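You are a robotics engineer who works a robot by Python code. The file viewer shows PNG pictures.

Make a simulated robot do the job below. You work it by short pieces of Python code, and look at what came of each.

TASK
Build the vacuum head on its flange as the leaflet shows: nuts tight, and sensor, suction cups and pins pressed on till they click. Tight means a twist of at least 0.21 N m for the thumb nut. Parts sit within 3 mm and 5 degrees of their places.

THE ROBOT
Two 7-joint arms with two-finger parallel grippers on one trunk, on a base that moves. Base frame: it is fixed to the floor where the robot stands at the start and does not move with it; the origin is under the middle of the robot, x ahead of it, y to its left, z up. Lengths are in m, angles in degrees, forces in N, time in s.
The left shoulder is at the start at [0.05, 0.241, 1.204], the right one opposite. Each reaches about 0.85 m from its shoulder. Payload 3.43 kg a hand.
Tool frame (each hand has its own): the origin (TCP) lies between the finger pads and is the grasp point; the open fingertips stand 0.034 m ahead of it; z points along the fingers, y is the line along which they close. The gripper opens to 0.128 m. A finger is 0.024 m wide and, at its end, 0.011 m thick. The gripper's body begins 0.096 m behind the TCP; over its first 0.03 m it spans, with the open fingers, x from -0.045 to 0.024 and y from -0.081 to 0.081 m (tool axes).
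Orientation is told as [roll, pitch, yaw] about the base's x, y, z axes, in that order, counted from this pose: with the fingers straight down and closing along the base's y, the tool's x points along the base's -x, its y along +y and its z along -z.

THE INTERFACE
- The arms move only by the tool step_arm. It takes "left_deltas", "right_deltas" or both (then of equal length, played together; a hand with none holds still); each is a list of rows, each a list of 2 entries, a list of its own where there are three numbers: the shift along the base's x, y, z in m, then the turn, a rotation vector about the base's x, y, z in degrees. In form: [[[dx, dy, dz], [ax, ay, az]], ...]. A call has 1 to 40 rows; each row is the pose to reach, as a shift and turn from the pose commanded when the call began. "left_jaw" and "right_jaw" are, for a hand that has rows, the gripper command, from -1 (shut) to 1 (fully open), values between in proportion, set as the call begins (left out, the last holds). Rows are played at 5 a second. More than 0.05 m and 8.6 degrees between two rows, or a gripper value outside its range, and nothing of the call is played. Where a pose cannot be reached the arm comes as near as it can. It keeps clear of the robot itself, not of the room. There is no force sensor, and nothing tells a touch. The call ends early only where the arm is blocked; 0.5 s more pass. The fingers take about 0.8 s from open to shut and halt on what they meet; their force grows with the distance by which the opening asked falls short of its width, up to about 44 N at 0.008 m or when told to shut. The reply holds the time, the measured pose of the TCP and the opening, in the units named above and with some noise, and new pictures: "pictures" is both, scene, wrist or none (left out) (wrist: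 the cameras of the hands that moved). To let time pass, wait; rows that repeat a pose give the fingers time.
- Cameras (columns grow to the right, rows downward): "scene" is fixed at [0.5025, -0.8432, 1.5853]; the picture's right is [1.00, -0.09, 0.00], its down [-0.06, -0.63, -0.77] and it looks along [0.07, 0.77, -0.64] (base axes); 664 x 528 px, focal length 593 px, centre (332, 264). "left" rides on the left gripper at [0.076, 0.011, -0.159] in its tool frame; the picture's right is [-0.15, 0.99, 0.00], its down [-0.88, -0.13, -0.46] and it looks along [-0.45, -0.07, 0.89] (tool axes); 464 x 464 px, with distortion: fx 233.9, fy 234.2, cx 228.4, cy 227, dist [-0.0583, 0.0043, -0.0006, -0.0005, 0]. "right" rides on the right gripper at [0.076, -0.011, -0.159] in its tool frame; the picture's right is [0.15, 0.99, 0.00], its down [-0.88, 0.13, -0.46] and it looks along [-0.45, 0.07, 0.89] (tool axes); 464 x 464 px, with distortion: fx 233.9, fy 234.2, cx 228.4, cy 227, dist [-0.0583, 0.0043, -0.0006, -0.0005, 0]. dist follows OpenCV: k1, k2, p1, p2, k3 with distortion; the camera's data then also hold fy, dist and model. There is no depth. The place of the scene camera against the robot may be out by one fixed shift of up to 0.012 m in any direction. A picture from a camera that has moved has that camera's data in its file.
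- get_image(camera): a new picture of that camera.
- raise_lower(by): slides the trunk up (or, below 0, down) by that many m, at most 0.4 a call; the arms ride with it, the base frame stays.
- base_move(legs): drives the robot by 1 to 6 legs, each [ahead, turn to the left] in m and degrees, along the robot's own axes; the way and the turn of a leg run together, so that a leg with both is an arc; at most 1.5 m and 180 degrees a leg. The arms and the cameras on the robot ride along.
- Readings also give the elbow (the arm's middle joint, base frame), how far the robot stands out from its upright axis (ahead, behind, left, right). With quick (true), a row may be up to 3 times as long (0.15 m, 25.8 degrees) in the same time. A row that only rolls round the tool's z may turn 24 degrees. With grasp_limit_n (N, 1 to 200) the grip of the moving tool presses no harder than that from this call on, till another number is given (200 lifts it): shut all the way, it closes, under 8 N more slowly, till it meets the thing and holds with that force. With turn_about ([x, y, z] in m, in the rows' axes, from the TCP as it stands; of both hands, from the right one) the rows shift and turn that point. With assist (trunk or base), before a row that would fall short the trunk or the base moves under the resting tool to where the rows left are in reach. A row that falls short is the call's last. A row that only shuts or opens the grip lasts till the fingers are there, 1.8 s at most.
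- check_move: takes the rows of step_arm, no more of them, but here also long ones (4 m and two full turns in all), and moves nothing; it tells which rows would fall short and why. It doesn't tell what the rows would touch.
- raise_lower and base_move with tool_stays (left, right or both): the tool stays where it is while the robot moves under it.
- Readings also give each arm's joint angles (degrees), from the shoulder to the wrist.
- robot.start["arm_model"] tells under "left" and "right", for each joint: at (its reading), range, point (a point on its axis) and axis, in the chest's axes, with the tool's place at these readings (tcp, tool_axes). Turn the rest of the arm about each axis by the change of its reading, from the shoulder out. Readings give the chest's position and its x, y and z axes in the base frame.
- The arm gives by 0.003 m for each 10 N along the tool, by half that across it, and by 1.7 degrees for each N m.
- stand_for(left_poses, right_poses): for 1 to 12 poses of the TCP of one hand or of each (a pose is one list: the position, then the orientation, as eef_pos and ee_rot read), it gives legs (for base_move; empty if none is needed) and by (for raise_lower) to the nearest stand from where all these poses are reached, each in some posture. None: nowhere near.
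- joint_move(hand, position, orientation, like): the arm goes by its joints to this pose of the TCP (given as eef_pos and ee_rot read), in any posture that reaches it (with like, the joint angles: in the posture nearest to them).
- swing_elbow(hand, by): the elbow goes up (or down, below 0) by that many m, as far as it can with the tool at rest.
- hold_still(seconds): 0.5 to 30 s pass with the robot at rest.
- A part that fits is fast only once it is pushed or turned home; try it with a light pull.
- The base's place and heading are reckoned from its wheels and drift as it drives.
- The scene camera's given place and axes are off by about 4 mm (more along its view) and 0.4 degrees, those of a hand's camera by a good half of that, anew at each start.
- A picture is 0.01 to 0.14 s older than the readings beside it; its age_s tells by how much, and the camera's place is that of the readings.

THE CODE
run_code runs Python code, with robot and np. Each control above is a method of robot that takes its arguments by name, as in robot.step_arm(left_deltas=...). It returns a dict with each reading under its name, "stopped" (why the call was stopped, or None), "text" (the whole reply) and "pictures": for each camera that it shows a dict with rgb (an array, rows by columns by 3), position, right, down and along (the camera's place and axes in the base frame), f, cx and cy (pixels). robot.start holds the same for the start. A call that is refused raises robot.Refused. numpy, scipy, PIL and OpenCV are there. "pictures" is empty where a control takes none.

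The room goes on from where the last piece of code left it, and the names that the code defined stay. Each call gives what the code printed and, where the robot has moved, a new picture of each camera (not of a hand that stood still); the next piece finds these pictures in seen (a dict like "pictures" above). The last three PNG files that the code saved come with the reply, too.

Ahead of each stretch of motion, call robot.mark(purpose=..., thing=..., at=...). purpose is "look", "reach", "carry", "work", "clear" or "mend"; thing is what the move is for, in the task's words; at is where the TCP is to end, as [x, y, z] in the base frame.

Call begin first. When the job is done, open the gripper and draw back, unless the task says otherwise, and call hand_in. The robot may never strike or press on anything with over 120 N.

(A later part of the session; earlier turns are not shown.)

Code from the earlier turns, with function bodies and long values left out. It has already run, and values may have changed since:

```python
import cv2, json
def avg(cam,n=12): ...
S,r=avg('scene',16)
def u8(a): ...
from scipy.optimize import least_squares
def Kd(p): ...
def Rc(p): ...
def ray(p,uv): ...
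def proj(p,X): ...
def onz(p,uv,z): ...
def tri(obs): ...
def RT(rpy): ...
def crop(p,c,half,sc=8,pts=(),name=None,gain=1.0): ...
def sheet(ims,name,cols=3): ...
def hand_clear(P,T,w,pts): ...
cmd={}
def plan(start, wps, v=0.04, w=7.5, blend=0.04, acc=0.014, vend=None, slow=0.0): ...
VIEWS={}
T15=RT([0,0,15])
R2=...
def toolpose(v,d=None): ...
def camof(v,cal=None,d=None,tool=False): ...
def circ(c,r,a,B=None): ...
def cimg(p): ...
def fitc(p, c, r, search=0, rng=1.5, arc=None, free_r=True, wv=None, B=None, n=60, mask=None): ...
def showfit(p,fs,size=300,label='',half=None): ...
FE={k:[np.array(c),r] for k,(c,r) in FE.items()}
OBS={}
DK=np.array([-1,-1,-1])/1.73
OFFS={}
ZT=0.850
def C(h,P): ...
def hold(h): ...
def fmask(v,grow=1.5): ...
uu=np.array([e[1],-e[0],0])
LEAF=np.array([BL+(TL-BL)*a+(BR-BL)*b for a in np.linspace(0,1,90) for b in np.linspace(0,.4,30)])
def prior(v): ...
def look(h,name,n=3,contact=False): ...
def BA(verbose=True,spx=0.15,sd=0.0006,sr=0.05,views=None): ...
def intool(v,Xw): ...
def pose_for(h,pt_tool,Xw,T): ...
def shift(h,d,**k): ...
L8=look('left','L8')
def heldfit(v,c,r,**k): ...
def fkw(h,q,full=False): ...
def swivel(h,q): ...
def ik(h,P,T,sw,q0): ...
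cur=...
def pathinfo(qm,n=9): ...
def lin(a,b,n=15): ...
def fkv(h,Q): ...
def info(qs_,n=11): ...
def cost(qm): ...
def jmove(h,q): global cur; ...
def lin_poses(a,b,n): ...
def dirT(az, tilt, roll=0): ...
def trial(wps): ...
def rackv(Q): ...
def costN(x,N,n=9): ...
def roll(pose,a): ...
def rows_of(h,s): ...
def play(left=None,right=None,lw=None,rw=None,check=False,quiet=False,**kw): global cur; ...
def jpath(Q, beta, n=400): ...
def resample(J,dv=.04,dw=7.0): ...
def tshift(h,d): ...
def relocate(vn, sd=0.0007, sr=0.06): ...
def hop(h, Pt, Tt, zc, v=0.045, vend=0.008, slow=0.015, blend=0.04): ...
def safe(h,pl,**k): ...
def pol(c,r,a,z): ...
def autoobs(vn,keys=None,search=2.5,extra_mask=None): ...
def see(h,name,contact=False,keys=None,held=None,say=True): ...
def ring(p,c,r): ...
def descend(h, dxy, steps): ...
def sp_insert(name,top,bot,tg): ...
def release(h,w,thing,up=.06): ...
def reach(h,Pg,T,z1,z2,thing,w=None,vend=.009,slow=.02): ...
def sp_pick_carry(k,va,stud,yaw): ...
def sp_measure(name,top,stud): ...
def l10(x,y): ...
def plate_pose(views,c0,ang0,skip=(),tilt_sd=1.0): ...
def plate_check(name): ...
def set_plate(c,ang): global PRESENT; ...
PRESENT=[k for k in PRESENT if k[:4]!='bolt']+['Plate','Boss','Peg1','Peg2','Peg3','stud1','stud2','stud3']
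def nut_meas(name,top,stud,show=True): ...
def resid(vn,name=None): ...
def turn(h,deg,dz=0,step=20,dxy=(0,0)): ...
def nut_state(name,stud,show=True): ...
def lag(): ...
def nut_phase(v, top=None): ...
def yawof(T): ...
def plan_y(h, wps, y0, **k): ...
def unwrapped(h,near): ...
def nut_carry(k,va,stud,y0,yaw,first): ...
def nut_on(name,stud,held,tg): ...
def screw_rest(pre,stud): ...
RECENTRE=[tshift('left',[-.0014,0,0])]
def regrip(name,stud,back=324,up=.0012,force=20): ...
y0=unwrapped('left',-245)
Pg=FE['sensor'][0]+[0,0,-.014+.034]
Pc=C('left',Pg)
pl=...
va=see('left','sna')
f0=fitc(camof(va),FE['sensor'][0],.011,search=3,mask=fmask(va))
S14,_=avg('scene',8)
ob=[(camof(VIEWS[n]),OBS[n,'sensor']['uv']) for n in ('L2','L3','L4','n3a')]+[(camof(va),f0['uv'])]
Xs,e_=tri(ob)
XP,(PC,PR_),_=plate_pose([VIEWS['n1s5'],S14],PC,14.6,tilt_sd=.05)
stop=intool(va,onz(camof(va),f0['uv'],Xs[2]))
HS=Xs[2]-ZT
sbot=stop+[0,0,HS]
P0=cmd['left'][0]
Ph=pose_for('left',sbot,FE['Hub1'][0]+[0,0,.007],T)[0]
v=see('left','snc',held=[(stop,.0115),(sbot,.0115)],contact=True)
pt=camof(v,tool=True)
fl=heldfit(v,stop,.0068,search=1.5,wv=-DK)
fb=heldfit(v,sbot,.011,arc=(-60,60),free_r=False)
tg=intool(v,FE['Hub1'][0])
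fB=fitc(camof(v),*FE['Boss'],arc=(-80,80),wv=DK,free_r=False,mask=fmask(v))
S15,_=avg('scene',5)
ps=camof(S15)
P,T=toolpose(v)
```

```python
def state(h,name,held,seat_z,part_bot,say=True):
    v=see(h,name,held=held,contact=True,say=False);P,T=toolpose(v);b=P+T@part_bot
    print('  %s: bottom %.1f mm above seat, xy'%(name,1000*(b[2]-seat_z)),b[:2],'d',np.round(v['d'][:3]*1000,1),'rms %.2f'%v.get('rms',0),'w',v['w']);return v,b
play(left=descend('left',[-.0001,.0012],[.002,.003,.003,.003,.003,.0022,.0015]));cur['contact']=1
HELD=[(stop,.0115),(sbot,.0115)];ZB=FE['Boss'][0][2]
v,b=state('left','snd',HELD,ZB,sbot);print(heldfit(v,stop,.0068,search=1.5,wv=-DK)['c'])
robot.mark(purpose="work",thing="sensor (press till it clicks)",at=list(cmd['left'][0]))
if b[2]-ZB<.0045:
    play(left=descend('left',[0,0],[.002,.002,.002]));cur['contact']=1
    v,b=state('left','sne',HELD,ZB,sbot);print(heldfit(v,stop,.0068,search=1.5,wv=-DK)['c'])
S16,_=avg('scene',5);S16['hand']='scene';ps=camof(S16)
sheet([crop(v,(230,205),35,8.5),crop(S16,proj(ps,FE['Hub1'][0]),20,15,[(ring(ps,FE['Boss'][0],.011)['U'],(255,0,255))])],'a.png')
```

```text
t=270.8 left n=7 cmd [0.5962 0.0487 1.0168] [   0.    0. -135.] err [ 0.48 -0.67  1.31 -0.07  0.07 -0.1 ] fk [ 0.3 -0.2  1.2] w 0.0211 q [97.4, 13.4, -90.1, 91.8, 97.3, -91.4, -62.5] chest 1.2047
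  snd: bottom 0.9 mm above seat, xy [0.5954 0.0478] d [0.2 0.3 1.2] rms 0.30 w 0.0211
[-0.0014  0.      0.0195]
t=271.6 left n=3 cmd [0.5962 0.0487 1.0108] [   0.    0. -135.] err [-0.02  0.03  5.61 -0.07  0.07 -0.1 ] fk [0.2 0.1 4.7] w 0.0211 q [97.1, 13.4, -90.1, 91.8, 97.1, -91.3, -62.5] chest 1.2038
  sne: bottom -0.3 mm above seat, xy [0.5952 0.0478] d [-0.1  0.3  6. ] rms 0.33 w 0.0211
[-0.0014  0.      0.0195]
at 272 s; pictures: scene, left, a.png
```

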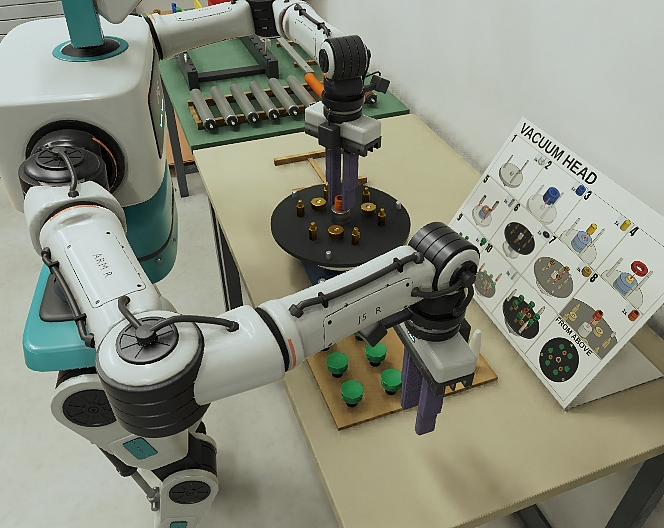

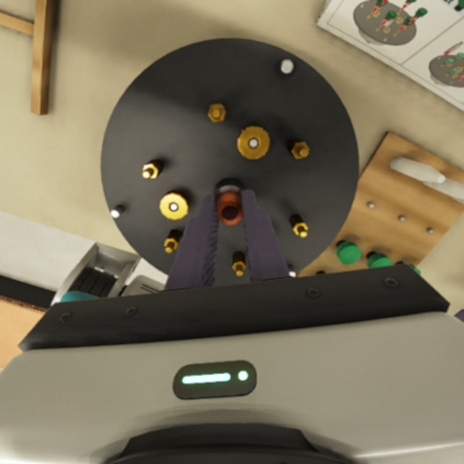

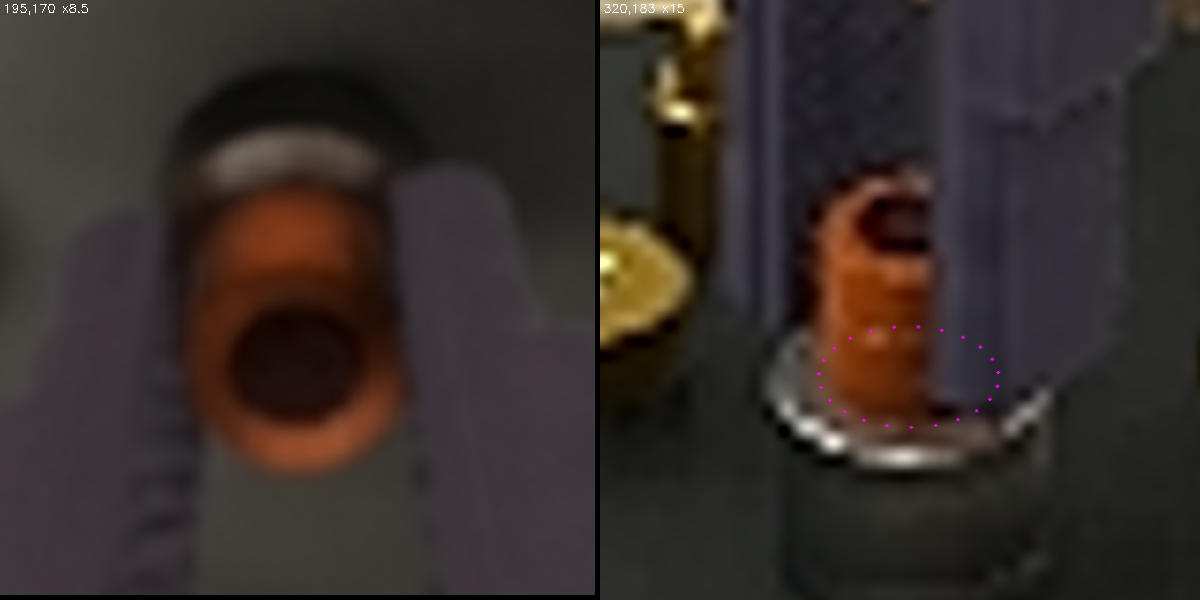

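```python
robot.mark(purpose="work",thing="sensor (light pull to check the click)",at=list(cmd['left'][0]+[0,0,.0076]))
play(left=descend('left',[0,0],[-.003,-.003,-.0016]));cur['contact']=1
v,b=state('left','snf',HELD,ZB,sbot);print(heldfit(v,stop,.0068,search=1.5,wv=-DK)['c'])
```

```text
t=272.5 left n=3 cmd [0.5962 0.0487 1.0184] [   0.    0. -135.] err [ 0.08  0.13 -1.99 -0.14  0.14 -0.1 ] fk [-0.6  0.  -2.2] w 0.0211 q [97.7, 13.5, -90.8, 92.0, 97.7, -90.6, -62.5] chest 1.2049
  snf: bottom -0.3 mm above seat, xy [0.5952 0.0478] d [-0.   0.4 -1.6] rms 0.33 w 0.0211
[-0.0014 -0.      0.0195]
at 273 s; pictures: scene
```

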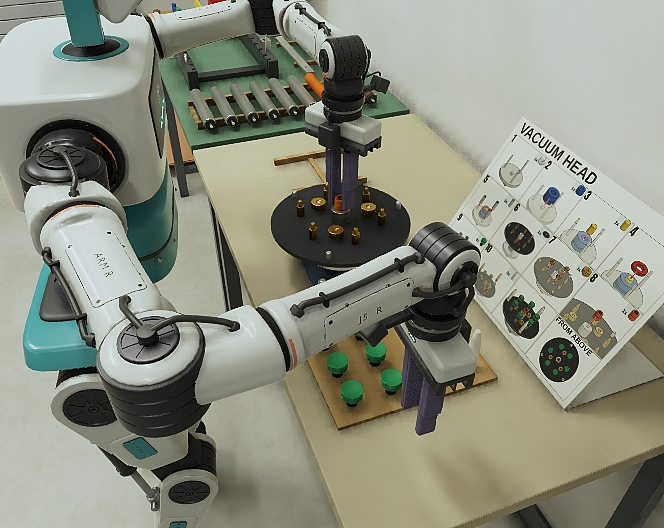

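```python
def side_view(v,c,zmax,sc=12000,half=.025):
    p=camof(v);d=np.array(c)-p['position'];t=np.array([-d[1],d[0],0]);t/=np.linalg.norm(t)
    a=np.arange(-half,half,1/sc);z=np.arange(zmax,-.012,-1/sc);A,Z=np.meshgrid(a,z)
    U=proj(p,np.array([c[0],c[1],.858])+A[...,None]*t+Z[...,None]*np.array([0,0,1.])).astype(np.float32)
    im=u8(cv2.remap(cimg(v),U[...,0],U[...,1],cv2.INTER_CUBIC)).copy()
    for h in np.arange(0,zmax,.01): im[int((zmax-h)*sc),::8]=(255,0,255)
    for r in (-.02,-.01,0,.01,.02): im[::8,min(im.shape[1]-1,int((r+half)*sc))]=(255,0,255)
    cv2.putText(im,v['name']+' el %.0f'%np.degrees(np.arctan2(-d[2],np.hypot(*d[:2]))),(3,12),0,.45,(255,255,255),1);return im
ps=camof(S)
for i,(b_,t_) in enumerate((((380+(1400-960)/8,275+338/8),(380+(1437-960)/8,275+60/8)),((380+(1537-960)/8,275+525/8),(380+(1581-960)/8,275+247/8)),((380+(1684-960)/8,275+738/8),(380+(1743-960)/8,275+452/8)))):
    xy=FE[f'sp{i+1}'][0]+.0648*uu;r_=ray(ps,np.array(t_)-.44);tt=((xy-ps['position'])[:2]@r_[:2])/(r_[:2]@r_[:2]);print(xy,ps['position']+r_*tt,onz(ps,np.array(b_)-.44,.858));FE[f'pin{i+1}']=[np.r_[xy[:2],(ps['position']+r_*tt)[2]],.004]
sheet([side_view(S,FE['cupC'][0],.05,8000),side_view(L8,FE['cupA'][0],.05,8000),side_view(VIEWS['L9'],FE['cupD'][0],.05,8000),side_view(VIEWS['R3'],FE['cupE'][0],.05,8000)],'a.png',4)
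sheet([side_view(S,FE['pin3'][0],.09,8000),side_view(VIEWS['snc'],FE['pin1'][0],.09,8000),side_view(VIEWS['sp3c'],FE['pin1'][0],.09,8000),side_view(R2,FE['pin1'][0],.09,8000)],'b.png',4)
```

```text
[ 0.7439 -0.129   0.9018] [ 0.7438 -0.1289  0.9376] [ 0.7449 -0.1302  0.858 ]
[ 0.7601 -0.1867  0.9018] [ 0.7597 -0.1865  0.9371] [ 0.7611 -0.1874  0.858 ]
[ 0.7763 -0.2444  0.9018] [ 0.7763 -0.2444  0.9369] [ 0.7763 -0.247   0.858 ]
at 273 s; pictures: a.png, b.png
```

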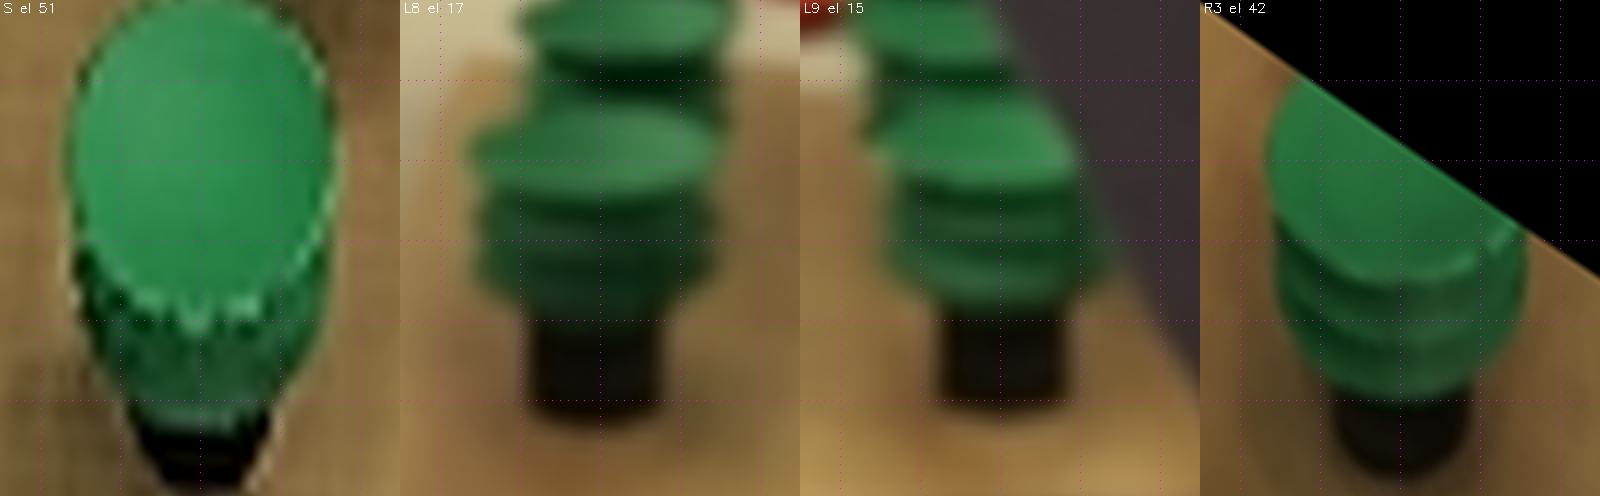

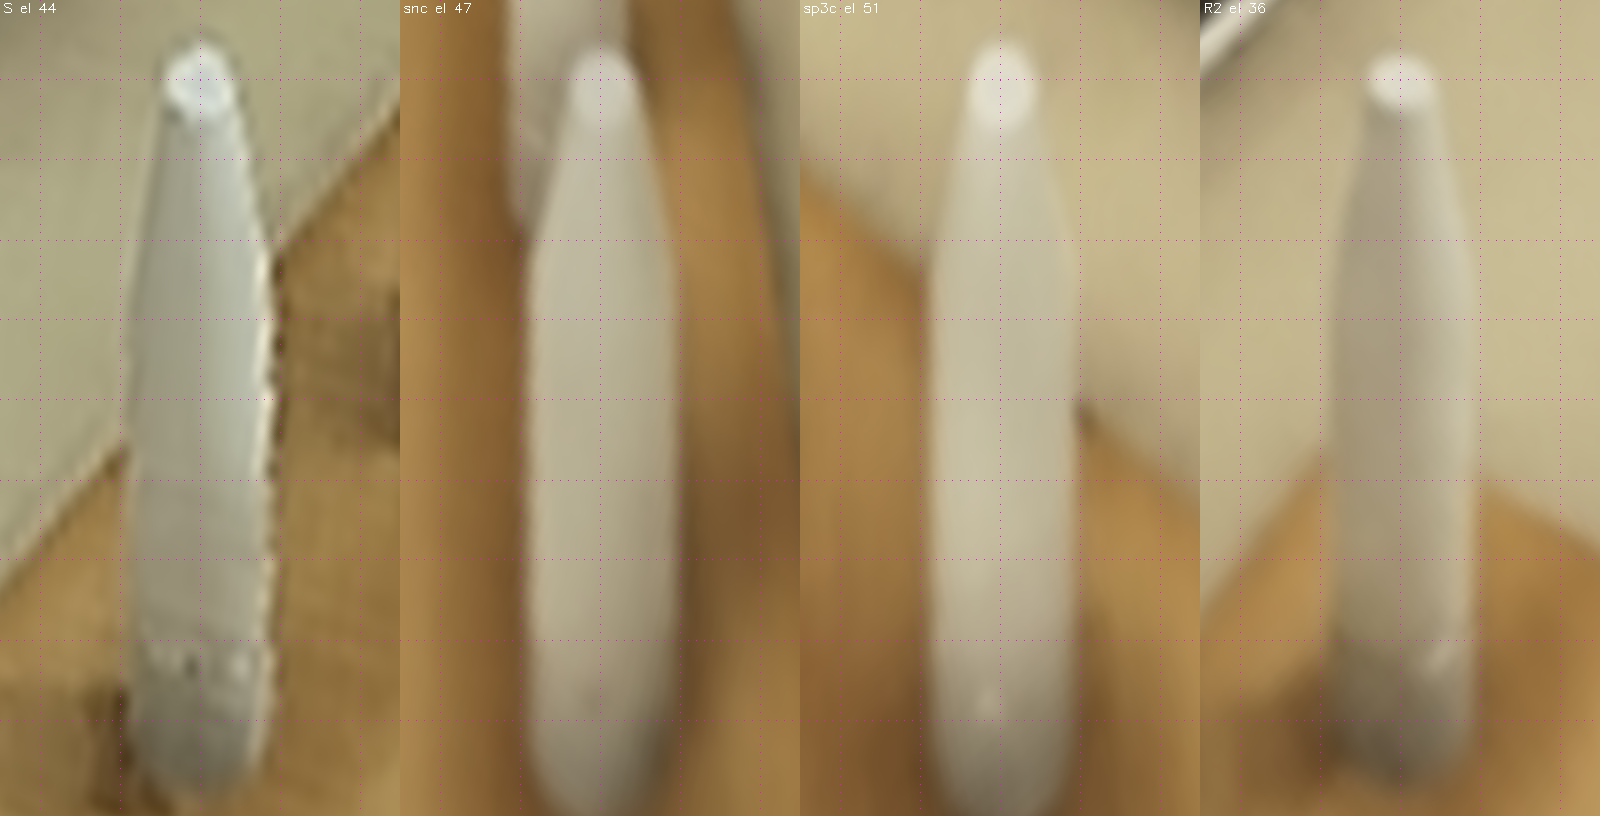

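```python
def vmask(v,held=None):
    yy,xx=np.mgrid[:464,:464];m=fmask(v)|(yy>(258+(xx-50)*.1 if v['hand']=='right' else 296-(xx-50)*.1))
    if held is not None:
        pt=camof(v,tool=True);k=np.zeros((464,464),np.uint8)
        U=np.concatenate([proj(pt,circ(c,r+.002,np.linspace(0,6.28,30))) for c,r in held]);cv2.fillConvexPoly(k,cv2.convexHull(U.astype(np.int32)),1);m|=k>0
    return m
def small_fit(v,k,m,search=1.5):
    p=camof(v);c,r=FE[k];U=proj(p,circ(c,r*1.6,np.linspace(0,6.28,16)))
    if (c-p['position'])@p['along']<.05 or U.min()<3 or U.max()>460 or m[U[:,1].astype(int),U[:,0].astype(int)].any(): return None
    f=fitc(p,c,r,search=search,rng=1,wv=DK,n=40)
    return f if f['ok']>.85 and abs(f['r']-r)<.0008 else None
names=['n1r2','n1s2','n1r3','n1s3','n1r4','n1s4','n1s5','snc','snd','sne','snf'];data=[];ims=[]
for n in names:
    v=VIEWS[n];m=vmask(v,[(np.array([0,0,.02]),.015),(np.array([0,0,.041]),.015)]);p=camof(v)
    fp=fitc(p,*FE['Plate'],mask=m,n=150,free_r=False,search=1);fs={}
    for k in [f'Nip{i}' for i in range(1,7)]+['Peg1','Peg2','Peg3']:
        f=small_fit(v,k,m)
        if f: fs[k]=f
        if f and n in('n1r4','n1s5','snc'): ims.append(showfit(p,f,150,n+k,half=8))
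    data.append((v,fp,fs))
sheet(ims,'a.png',9)
def plate_edge_res(p,E,c,r=.13):
    K,dd=Kd(p);n=cv2.undistortPointsIter(E[:,None].astype(float),K,dd,None,None,(3,20,1e-8))[:,0];V=np.c_[n,np.ones(len(n))]@Rc(p);t=(c[2]-p['position'][2])/V[:,2]
    return (np.linalg.norm(p['position'][:2]+V[:,:2]*t[:,None]-c[:2],axis=1)-r)/(t/p['f'])
def res(x,det=False):
    ang,Rn,hn,Rp,hp=x[:5];o=[];dd=[]
    for i,(v,fp,fs) in enumerate(data):
        d=x[5+6*i:11+6*i];p=camof(v,d=d);pr=prior(v);e=plate_edge_res(p,fp['E'],PC);o+=[e/(.15*np.sqrt(len(e)/10)),(d-pr)[:3]/.0008,(d-pr)[3:]/np.radians(.06)]
        for k,f in fs.items():
            j=int(k[3])-1;X=pol(PC,Rn,np.degrees(ang)+30+60*j,PC[2]+hn) if k[0]=='N' else pol(PC,Rp,np.degrees(ang)+120*j,PC[2]+hp)
            e=proj(p,X)-f['uv'];dd.append((v['name'],k,np.round(e,1).tolist()));e=e/.25;o.append(e/(1+(e/2)**2)**.25)
    return dd if det else np.concatenate(o)
s=least_squares(res,np.r_[np.radians(14.4),.0763,.033,.1174,.0135,np.concatenate([v['d'] for v,_,_ in data])],x_scale=1e-3,max_nfev=10)
print(np.degrees(s.x[0]),s.x[1:5]*1000);print([d for d in res(s.x,True) if d[0] in('n1r4','n1s5','snc')])
print(np.round(np.array([s.x[5+6*i:8+6*i]-prior(v)[:3] for i,(v,_,_) in enumerate(data)]).mean(0)*1000,2))
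```

```text
14.340722609748703 [ 76.1704  32.9687 117.2971  13.4774]
[('n1r4', 'Peg3', [-0.1, 0.0]), ('n1s5', 'Nip6', [0.1, -0.0]), ('n1s5', 'Peg1', [-0.6, -0.0]), ('n1s5', 'Peg3', [-0.2, -0.2]), ('snc', 'Nip1', [0.4, -0.1]), ('snc', 'Nip2', [0.1, 0.0]), ('snc', 'Nip4', [0.2, 0.1]), ('snc', 'Nip5', [0.1, 0.0]), ('snc', 'Peg1', [-0.2, 0.3]), ('snc', 'Peg2', [-0.0, -0.0])]
[-0.   -0.02  0.62]
at 273 s; pictures: a.png
```

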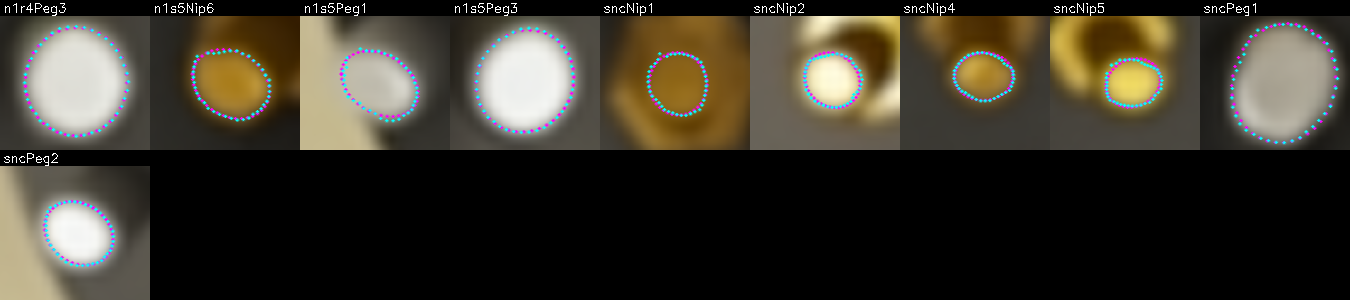

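```python
ANG=14.34
for i in range(3): FE[f'Peg{i+1}'][0]=pol(PC,.1173,ANG+120*i,PC[2]+.0135)
for i in range(6): FE[f'Nip{i+1}'][0]=pol(PC,.0762,ANG+30+60*i,PC[2]+.033)
SMALL=[f'Nip{i}' for i in range(1,7)]+['Peg1','Peg2','Peg3','stud1','stud2','stud3']
FITTED={}
def relplate(h,name,held=None,contact=True,say=True):
    v=look(h,name,contact=contact);m=vmask(v,held);p=camof(v)
    for c,r,h0,h1 in FITTED.values():
        if np.degrees(np.arccos((c-p['position'])@p['along']/np.linalg.norm(c-p['position'])))>60: continue
        k=np.zeros((464,464),np.uint8);U=np.concatenate([proj(p,circ(c+[0,0,z],r+.0015,np.linspace(0,6.28,24))) for z in (h0,h1)]);cv2.fillConvexPoly(k,cv2.convexHull(U.astype(np.int32)),1);m|=k>0
    pr=prior(v);fp=fitc(p,*FE['Plate'],mask=m,n=150,free_r=False,search=2);fs={k:small_fit(v,k,m,2) for k in SMALL};fs={k:f for k,f in fs.items() if f}
    def res(d,det=False):
        p=camof(v,d=d);e=plate_edge_res(p,fp['E'],PC);o=[e/(.15*np.sqrt(len(e)/10)),(d-pr)[:3]/.001,(d-pr)[3:]/np.radians(.06)];dd={'edge':(len(e),round(e.std(),2))}
        for k,f in fs.items():
            e=proj(p,FE[k][0])-f['uv'];dd[k]=np.round(e,1).tolist();e=e/(.35 if k[0]=='s' else .25);o.append(e/(1+(e/2)**2)**.25)
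        return dd if det else np.concatenate(o)
    v['d']=least_squares(res,pr,x_scale=1e-3).x
    if say: print('  ',name,'d',np.round(v['d'][:3]*1000,1),'prior',np.round(pr[:3]*1000,1),res(v['d'],True))
    return v
v0=relplate('left','snf2',HELD)
release('left',.036,'sensor')
v1=relplate('left','sng',HELD,contact=False);print('hand sprang up by %.1f mm'%(1000*(v1['d'][2]-v0['d'][2])))
FITTED['sensor']=(FE['Boss'][0],.011,0,.0217)
P0,T0=cmd['left'];pl=plan(cmd['left'],[(P0+[0,0,.06],T0),([.56,.37,1.09],RT([0,-25,-90]))],v=.04,w=7)
Pg=FE['cupF'][0]+[0,0,-.0195+.034];Pc=C('right',Pg)
pr=plan(cmd['right'],[(np.r_[Pc[:2],.975],T15),(Pc,T15)],v=.03,vend=.008,slow=.025)
t=play(pl,pr,check=True);print(t);assert t.startswith('every')
robot.mark(purpose="reach",thing="first suction cup",at=list(Pg))
play(pl,hold('right')*2+pr,rw=.047)
va=see('right','cFa',keys=[k for k in PRESENT if k[:3]=='cup']);f0=fitc(camof(va),*FE['cupF'],search=3,mask=fmask(va));print(intool(va,f0['c']),f0['r'],f0['ok'])
S17,_=avg('scene',5);S17['hand']='scene'
sheet([showfit(camof(va),f0,600,half=40),crop(S17,(340,215),50,6)],'a.png')
```

```text
snf2 d [ 0.   0.4 -1.4] prior [-0.2 -0.2 -2. ] {'edge': (103, np.float64(0.1)), 'Nip1': [0.3, -0.2], 'Nip2': [0.1, -0.0], 'Nip4': [0.1, 0.2], 'Nip5': [0.2, 0.0], 'Peg1': [-0.0, 0.3], 'Peg2': [-0.1, -0.0], 'stud1': [-0.1, 0.0], 'stud2': [0.5, 0.9]}
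   sng d [ 1.2  0.4 -0.3] prior [ 0.6  0.3 -0.9] {'edge': (100, np.float64(0.1)), 'Nip1': [0.3, 0.1], 'Nip2': [0.1, 0.0], 'Nip4': [0.2, 0.2], 'Peg1': [0.0, 0.4], 'Peg2': [-0.0, 0.0], 'stud1': [-0.2, 0.0]}
hand sprang up by 1.1 mm
every row is in reach
t=276.3 left n=13 cmd [0.56 0.37 1.09] [  0. -25. -90.] err [ 0.5  -0.2   0.4  -0.3   0.09 -0.04] fk [0.1 0.5 0.1] w 0.0361 q [95.0, 71.0, -78.6, 94.9, 117.1, -96.8, -66.6] chest 1.206
t=276.3 right n=13 cmd [ 0.6404 -0.2825  0.9039] [ 0.  0. 15.] err [ 1.23 -0.08 -1.06  0.07  0.12 -0.  ] fk [ 1.6  0.1 -0.3] w 0.0473 q [79.3, 63.4, -88.6, 103.5, 83.5, -83.2, 31.4] chest 1.206
  cFa ['cupA', 'cupB', 'cupC', 'cupD', 'cupF'] d [ 1.2 -0.8  0.1] rms 0.13
[-0.0003  0.0013  0.0145] 0.01707938029968728 0.8166666666666667
at 276 s; pictures: scene, right, left, a.png
```

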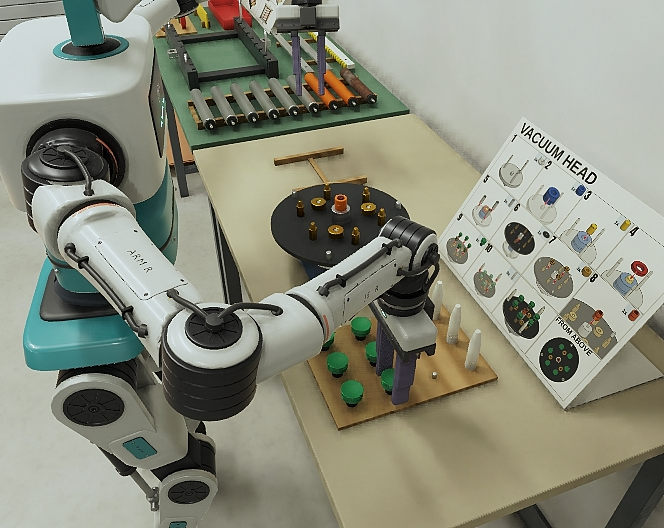

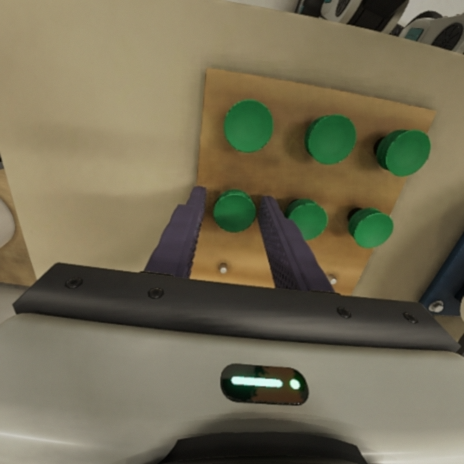

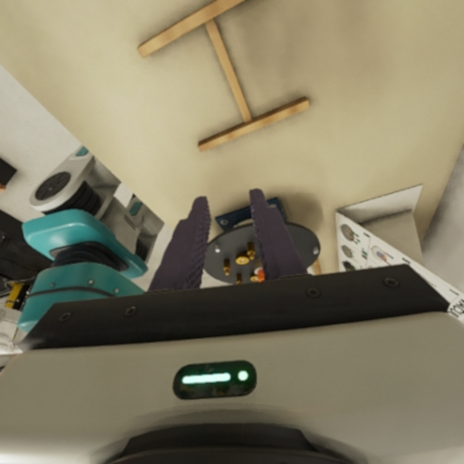

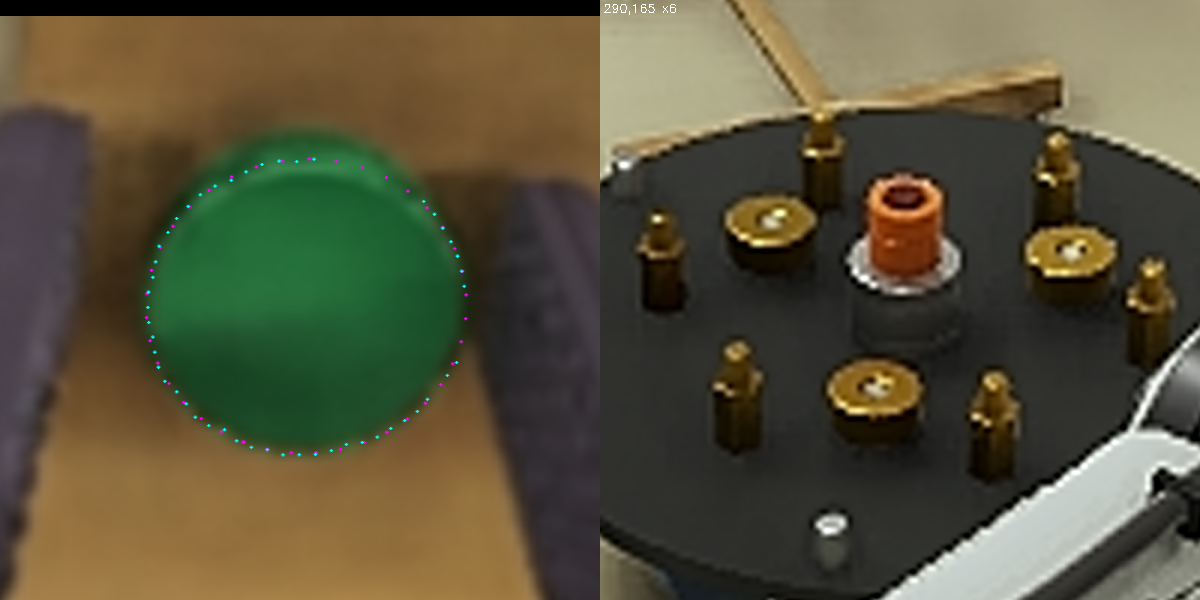

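```python
HC=.0316
def close_centred(h,y,force,lo,hi):
    P0,T0=cmd[h];k={h[0]+'w':0}
    if abs(y)>.0008: play(**{h:[(P0+tshift(h,[0,y,0]),T0)]*5},grasp_limit_n=force,quiet=True,**k)
    else: play(**{h:hold(h)},grasp_limit_n=force,quiet=True,**k)
    cur['contact']=1;print('  grip width',cur[h+'_gripper_width']);assert lo<cur[h+'_gripper_width']<hi
def cup_fit(v,top):
    f1=heldfit(v,top,.0169,search=1,free_r=False,rng=1.2);f2=heldfit(v,f1['c']+[0,0,.016],.015,arc=(-50,50),free_r=False,rng=2);return f1,f2
def cup_hover(name,top,nip):
    held=[(top,.017),(top+[0,0,.018],.0155)];v=relplate('right',name,held);f1,f2=cup_fit(v,top);tg=intool(v,FE[nip][0]);pt=camof(v,tool=True)
    print('  lip',f1['c'],round(f1['ok'],2),'bellows',f2['c'],'target',tg)
    Sx,_=avg('scene',3);Sx['hand']='scene';ps=camof(Sx);P,T=toolpose(v)
    sheet([showfit(pt,[f1,f2,ring(pt,tg,.003),ring(pt,tg+[0,0,.033],.008)],600,half=40),crop(Sx,proj(ps,FE[nip][0]),20,15,[(ring(ps,P+T@(f1['c']+[0,0,HC]),.0085)['U'],(255,0,255)),(ring(ps,FE[nip][0],.003)['U'],(255,0,0))])],'a.png')
    return v,f1,f2,tg
def cup_carry(k,va,nip):
    f0=fitc(camof(va),*FE[k],search=3,mask=fmask(va));top=intool(va,f0['c']);assert np.hypot(*top[:2])<.004 and f0['ok']>.55,(top,f0['ok'])
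    a,b=cup_fit(va,top);print('  before: lip',a['c'],'bellows',b['c'])
    close_centred('right',top[1],30,.028,.036);PRESENT.remove(k);top=top*[1,0,1]
    vb=look('right',k+'b',contact=True);a,b=cup_fit(vb,top);print('  gripped: lip',a['c'],'bellows',b['c'])
    Ph=pose_for('right',top+[0,0,HC],FE[nip][0]+[0,0,.007],T15)[0];P0,T0=cmd['right']
    robot.mark(purpose="carry",thing="suction cup",at=list(Ph-[0,0,.017]))
    mid=np.r_[P0[:2]+(Ph[:2]-P0[:2])*.15,1.075]
    safe('right',plan(cmd['right'],[(np.r_[P0[:2],.97],T0),(mid,T15),(np.r_[Ph[:2],1.075],T15),(Ph,T15)],v=.045,vend=.01,slow=.005,blend=.035))
    return (top,)+cup_hover(k+'c',top,nip)
top,v,f1,f2,tg=cup_carry('cupF',va,'Nip2')
```

```text
before: lip [-0.0003  0.0013  0.0145] bellows [-0.0003  0.0014  0.0305]
  grip width 0.0322
  gripped: lip [0.0002 0.0001 0.0145] bellows [ 0.0004 -0.      0.0305]
t=281.7 right n=17 cmd [0.5747 0.1213 1.0356] [ 0.  0. 15.] err [ 0.72  1.96 -0.41 -0.03  0.1  -0.  ] fk [ 1.   1.9 -0.4] w 0.0322 q [96.1, -1.4, -84.9, 79.8, 95.3, -95.9, 72.7] chest 1.2038
   cupFc d [0.9 1.2 1.2] prior [0.4 1.4 0.3] {'edge': (81, np.float64(0.09)), 'Nip3': [-0.1, 0.3], 'Nip5': [-0.1, -0.0], 'Nip6': [-0.1, 0.1], 'Peg2': [0.0, 0.2], 'Peg3': [-0.2, -0.2], 'stud1': [0.4, 0.0], 'stud2': [-0.4, -0.6], 'stud3': [-0.3, 0.5]}
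  lip [0.0004 0.0001 0.0145] 0.42 bellows [0.0008 0.     0.0305] target [-0.0007 -0.0009  0.0542]
at 282 s; pictures: scene, right, a.png
```

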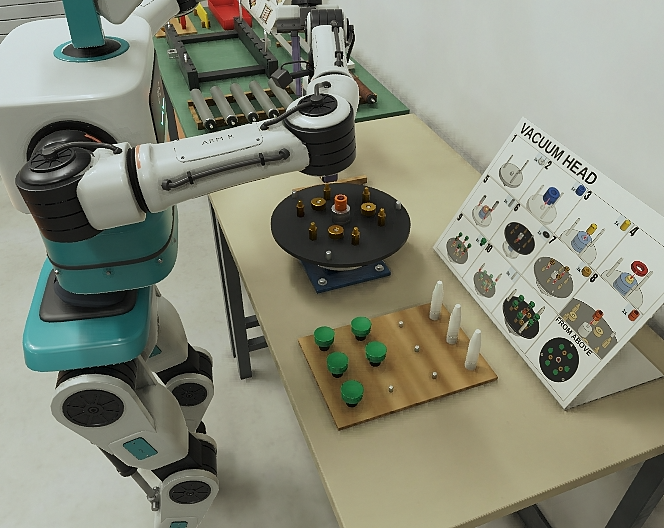

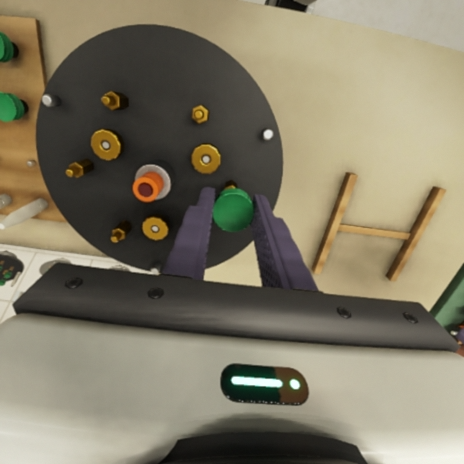

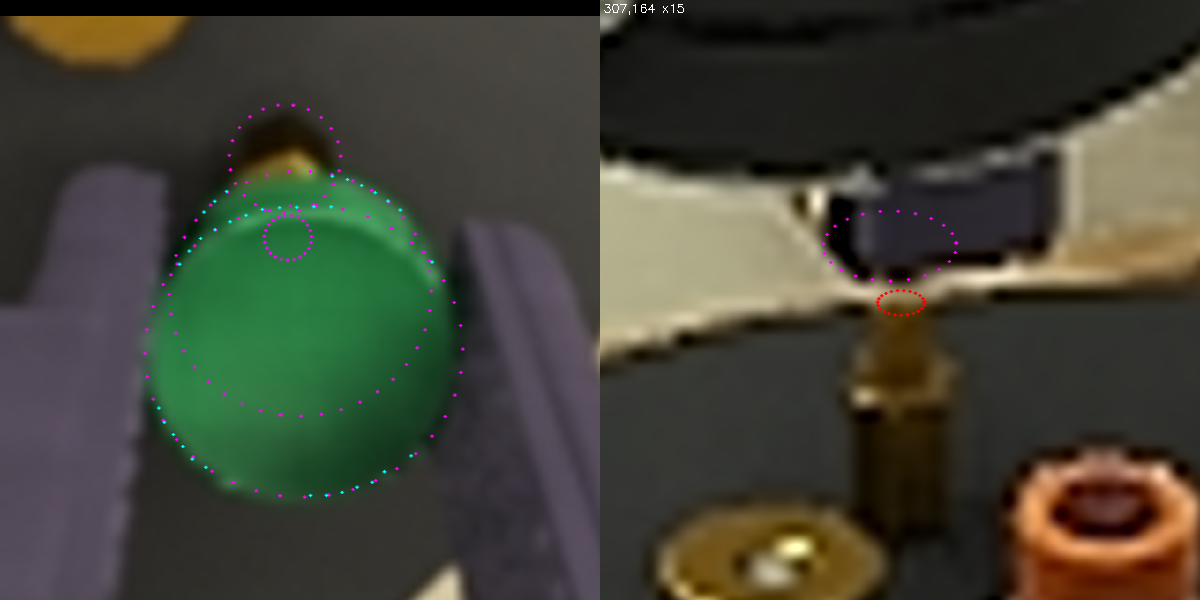

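```python
def pstate(name,held,bot,seat,fit=None):
    v=relplate('right',name,held,say=False);P,T=toolpose(v);b=P+T@bot
    print('  %s: bottom %.1f mm above seat, off'%(name,1000*(b[2]-seat[2])),np.round((b-seat)[:2]*1000,1),'d',np.round(v['d'][:3]*1000,1),'w',v['w'],'' if fit is None else np.round(fit(v)*1000,1));return v,b[2]-seat[2]
held=[(top,.017),(top+[0,0,.018],.0155)];bot=np.array([.0003,0,top[2]+HC]);seat=FE['Nip2'][0]-[0,0,.010];cf=lambda v:cup_fit(v,top)[0]['c']
tot=tg[2]+.010-bot[2];st=np.array([.002,.003,.003,.003,.003,.0025,.0016]);st*=tot/st.sum()
play(right=descend('right',tg[:2]-bot[:2],st),quiet=True);cur['contact']=1
v,g=pstate('cFd',held,bot,seat,cf)
robot.mark(purpose="work",thing="suction cup (press till it clicks)",at=list(cmd['right'][0]))
if g<.004:
    play(right=descend('right',[0,0],[.002,.002,.002]),quiet=True);cur['contact']=1
    v,g=pstate('cFe',held,bot,seat,cf)
    robot.mark(purpose="work",thing="suction cup (light pull to check the click)",at=list(cmd['right'][0]+[0,0,.0078]))
    play(right=descend('right',[0,0],[-.003,-.003,-.0018]),quiet=True);cur['contact']=1
    v,g=pstate('cFf',held,bot,seat,cf)
Sx,_=avg('scene',3);Sx['hand']='scene';ps=camof(Sx)
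sheet([crop(v,(233,205),35,8.5),crop(Sx,proj(ps,seat),20,15,[(ring(ps,seat,.0085)['U'],(255,0,255))])],'a.png')
```

```text
cFd: bottom 0.6 mm above seat, off [ 0.  -0.5] d [0.9 0.7 1.9] w 0.0322 [ 0.4  0.1 14.5]
  cFe: bottom -0.5 mm above seat, off [-0.2 -0.2] d [0.7 1.  6.7] w 0.0322 [ 0.3  0.1 14.5]
  cFf: bottom -0.4 mm above seat, off [-0.2 -0.2] d [ 0.7  1.1 -1. ] w 0.0322 [ 0.3  0.1 14.5]
at 285 s; pictures: scene, right, a.png
```

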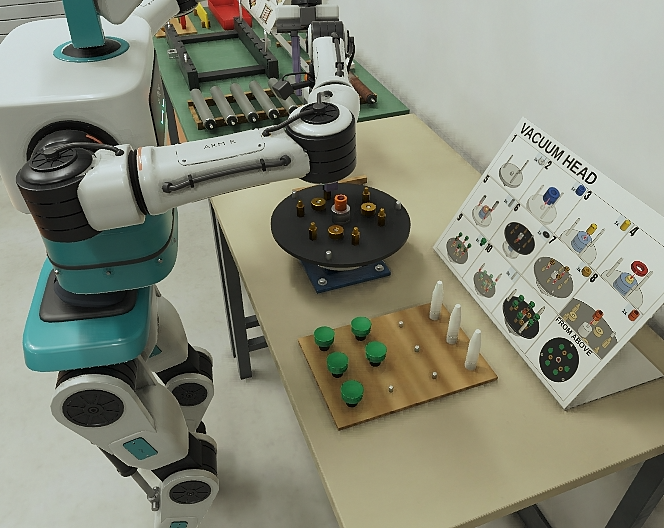

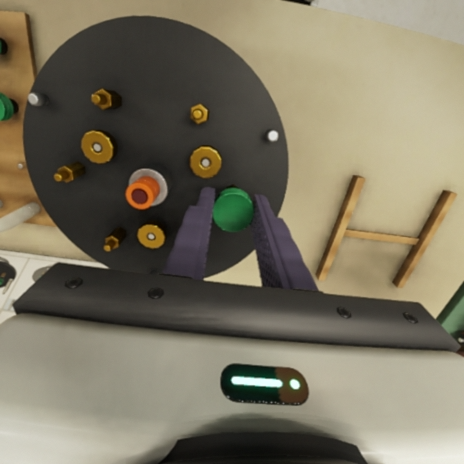

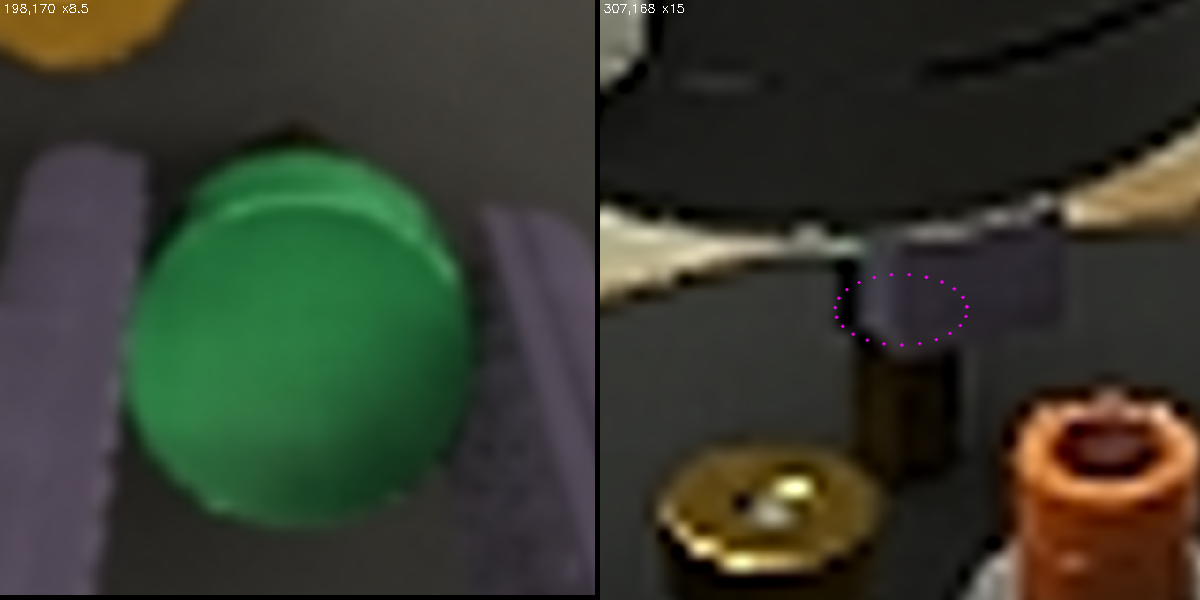

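```python
def let_go(name,held,vpull,w,thing):
    release('right',w,thing);v1=relplate('right',name,held,contact=False,say=False);up=v1['d'][2]-vpull['d'][2];print('  hand sprang up by %.1f mm'%(1000*up));return up
def fetch(k,z_off,thing,zc=1.075,keys=None):
    Pg=FE[k][0]+[0,0,z_off];Pc=C('right',Pg);P0,T0=cmd['right']
    robot.mark(purpose="reach",thing=thing,at=[float(x) for x in Pg])
    mid=np.r_[P0[:2]+(Pc[:2]-P0[:2])*.7,zc]
    safe('right',plan(cmd['right'],[(np.r_[P0[:2],zc],T0),(mid,T15),(np.r_[Pc[:2],Pc[2]+.075],T15),(Pc,T15)],v=.045,vend=.009,slow=.025,blend=.035))
    return see('right',k+'a',keys=[q for q in PRESENT if q[:3] in('cup','pin')]+['tp%d'%i for i in range(1,13) if 'tp%d'%i in FE])
let_go('cFg',held,v,.047,'suction cup');FITTED['c2']=(seat,.017,0,HC)
OFFS['right']=np.array([.001,.0002,.0003])
va=fetch('cupC',-.0195+.034,'second suction cup')
top,v,f1,f2,tg=cup_carry('cupC',va,'Nip1')
```

```text
hand sprang up by 1.2 mm
t=289.7 right n=19 cmd [ 0.5782 -0.2996  0.9037] [ 0.  0. 15.] err [ 1.47  0.59  0.44 -0.05  0.19  0.1 ] fk [-0.1  0.6  0.1] w 0.0471 q [78.2, 73.9, -88.9, 117.6, 82.4, -82.6, 35.0] chest 1.2029
  cupCa ['cupA'] d [ 1.4 -0.1  0.5] rms 0.04
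  before: lip [0.0003 0.0001 0.0147] bellows [0.0004 0.0001 0.0307]
  grip width 0.0323
  gripped: lip [ 0.0004 -0.0001  0.0147] bellows [0.0005 0.     0.0307]
t=295.4 right n=17 cmd [0.6491 0.1012 1.0356] [ 0.  0. 15.] err [ 1.41  2.36 -0.68 -0.03  0.1  -0.  ] fk [ 1.6  1.6 -0.5] w 0.0323 q [95.3, -1.3, -84.6, 65.2, 92.7, -97.1, 57.8] chest 1.2031
   cupCc d [2.3 2.1 0.3] prior [ 1.4  1.8 -0.5] {'edge': (55, np.float64(0.15)), 'Nip3': [-0.0, -0.4], 'Nip6': [0.3, 0.0], 'Peg2': [-0.1, 0.2], 'stud1': [0.1, -0.1], 'stud2': [-0.5, -1.2], 'stud3': [-0.6, 0.1]}
  lip [0.0004 0.     0.0147] 0.43 bellows [0.0007 0.0002 0.0307] target [ 0.002  -0.0015  0.0533]
at 295 s; pictures: scene, right, a.png
```

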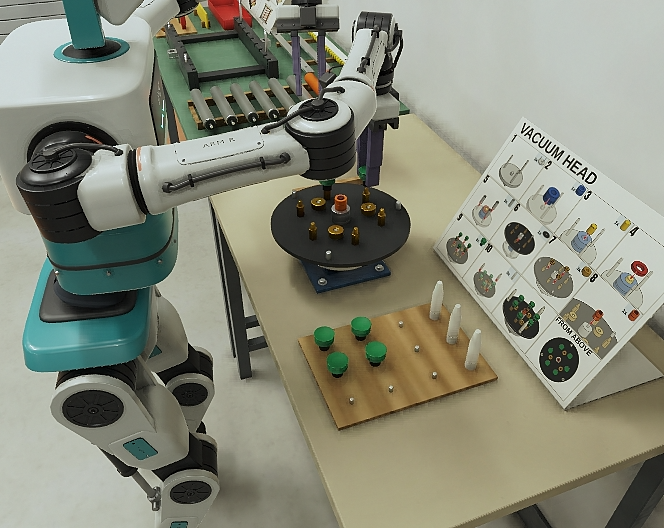

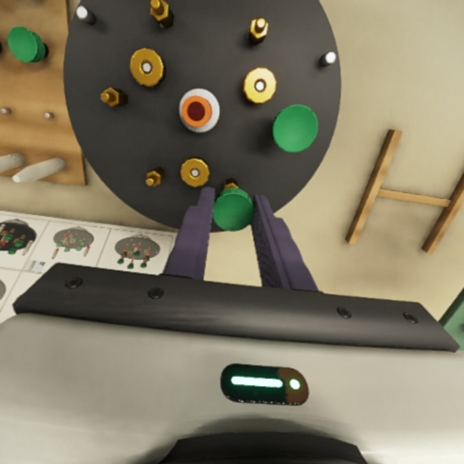

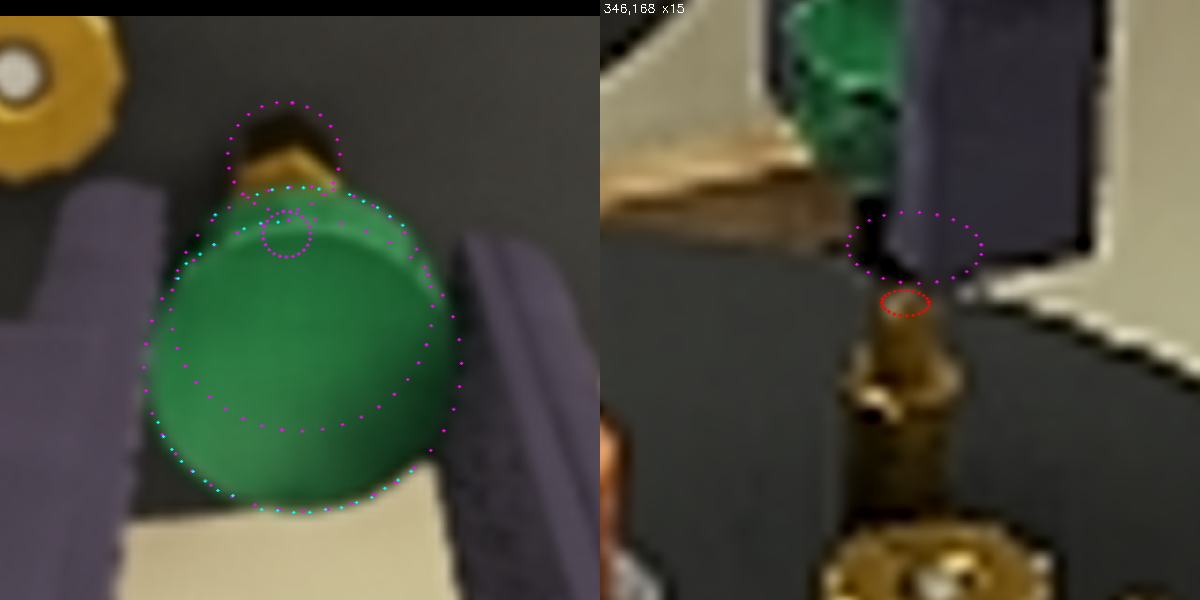

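```python
def press_on(name,held,bot,seat,tg,depth,thing,fit,over=.006,pull=.0021):
    tot=tg[2]+depth-bot[2];n=int(np.ceil((tot-.002)/.0035));st=[.002]+[(tot-.002)/n]*n+[over/3]*3
    robot.mark(purpose="work",thing=thing+" (press on till it clicks)",at=list(cmd['right'][0]-[0,0,tot]))
    play(right=descend('right',tg[:2]-bot[:2],st),quiet=True);cur['contact']=1;assert not cur['stopped']
    v,g=pstate(name+'e',held,bot,seat,fit);assert -.0018<g<.0008,g
    robot.mark(purpose="work",thing=thing+" (light pull to check the click)",at=list(cmd['right'][0]+[0,0,over+pull]))
    play(right=descend('right',[0,0],[-over/2,-over/2,-pull]),quiet=True);cur['contact']=1
    v2,g2=pstate(name+'f',held,bot,seat,fit);assert g2-g<.0005,(g,g2)
    return v2
def cup_finish(k,nip,top,f1,tg):
    held=[(top,.017),(top+[0,0,.018],.0155)];assert abs(f1['c'][0]-top[0])<.001 and np.hypot(*(tg-top)[:2])<.004
    bot=np.array([(f1['c'][0]+top[0])/2,0,top[2]+HC]);seat=FE[nip][0]-[0,0,.010]
    v=press_on(k,held,bot,seat,tg,.010,'suction cup',lambda v:cup_fit(v,top)[0]['c'])
    up=let_go(k+'g',held,v,.047,'suction cup');FITTED[nip]=(seat,.017,0,HC);SMALL.remove(nip);assert up>.0006
SMALL.remove('Nip2')
cup_finish('cupC','Nip1',top,f1,tg)
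va=fetch('cupE',-.0195+.034,'third suction cup')
top,v,f1,f2,tg=cup_carry('cupE',va,'Nip3')
```

```text
cupCe: bottom -0.4 mm above seat, off [-0.2  0.1] d [2.  2.1 5.9] w 0.0323 [ 0.4 -0.  14.7]
  cupCf: bottom -0.3 mm above seat, off [-0.2  0. ] d [ 2.1  2.  -2.1] w 0.0323 [ 0.4  0.  14.7]
  hand sprang up by 1.8 mm
t=302.8 right n=17 cmd [ 0.6246 -0.2243  0.9037] [ 0.  0. 15.] err [ 1.32  0.3  -2.06 -0.03  0.1   0.1 ] fk [ 1.5  0.2 -0.9] w 0.0472 q [78.3, 57.2, -87.1, 108.1, 81.9, -85.4, 41.9] chest 1.2022
  cupEa ['cupA', 'cupB', 'cupE'] d [1.6 0.1 0. ] rms 0.17
  before: lip [0.0007 0.0003 0.0142] bellows [0.0008 0.0001 0.0302]
  grip width 0.0321
  gripped: lip [0.0005 0.0001 0.0142] bellows [ 0.0007 -0.0001  0.0302]
t=307.9 right n=15 cmd [0.5215 0.0686 1.0351] [ 0.  0. 15.] err [ 1.59  0.97 -1.55  0.07  0.12 -0.  ] fk [ 1.6 -0.1 -2.3] w 0.0321 q [95.6, 8.7, -84.3, 101.2, 96.8, -95.3, 84.0] chest 1.2066
   cupEc d [ 1.1  0.4 -0.5] prior [ 1.1  0.2 -1.6] {'edge': (64, np.float64(0.13)), 'Nip5': [-0.2, -0.0], 'Peg3': [0.1, 0.1], 'stud3': [-0.0, 0.4]}
  lip [ 0.0005 -0.0001  0.0142] 0.42 bellows [ 0.0012 -0.      0.0302] target [ 0.0007 -0.0002  0.052 ]
at 308 s; pictures: scene, right, a.png
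```

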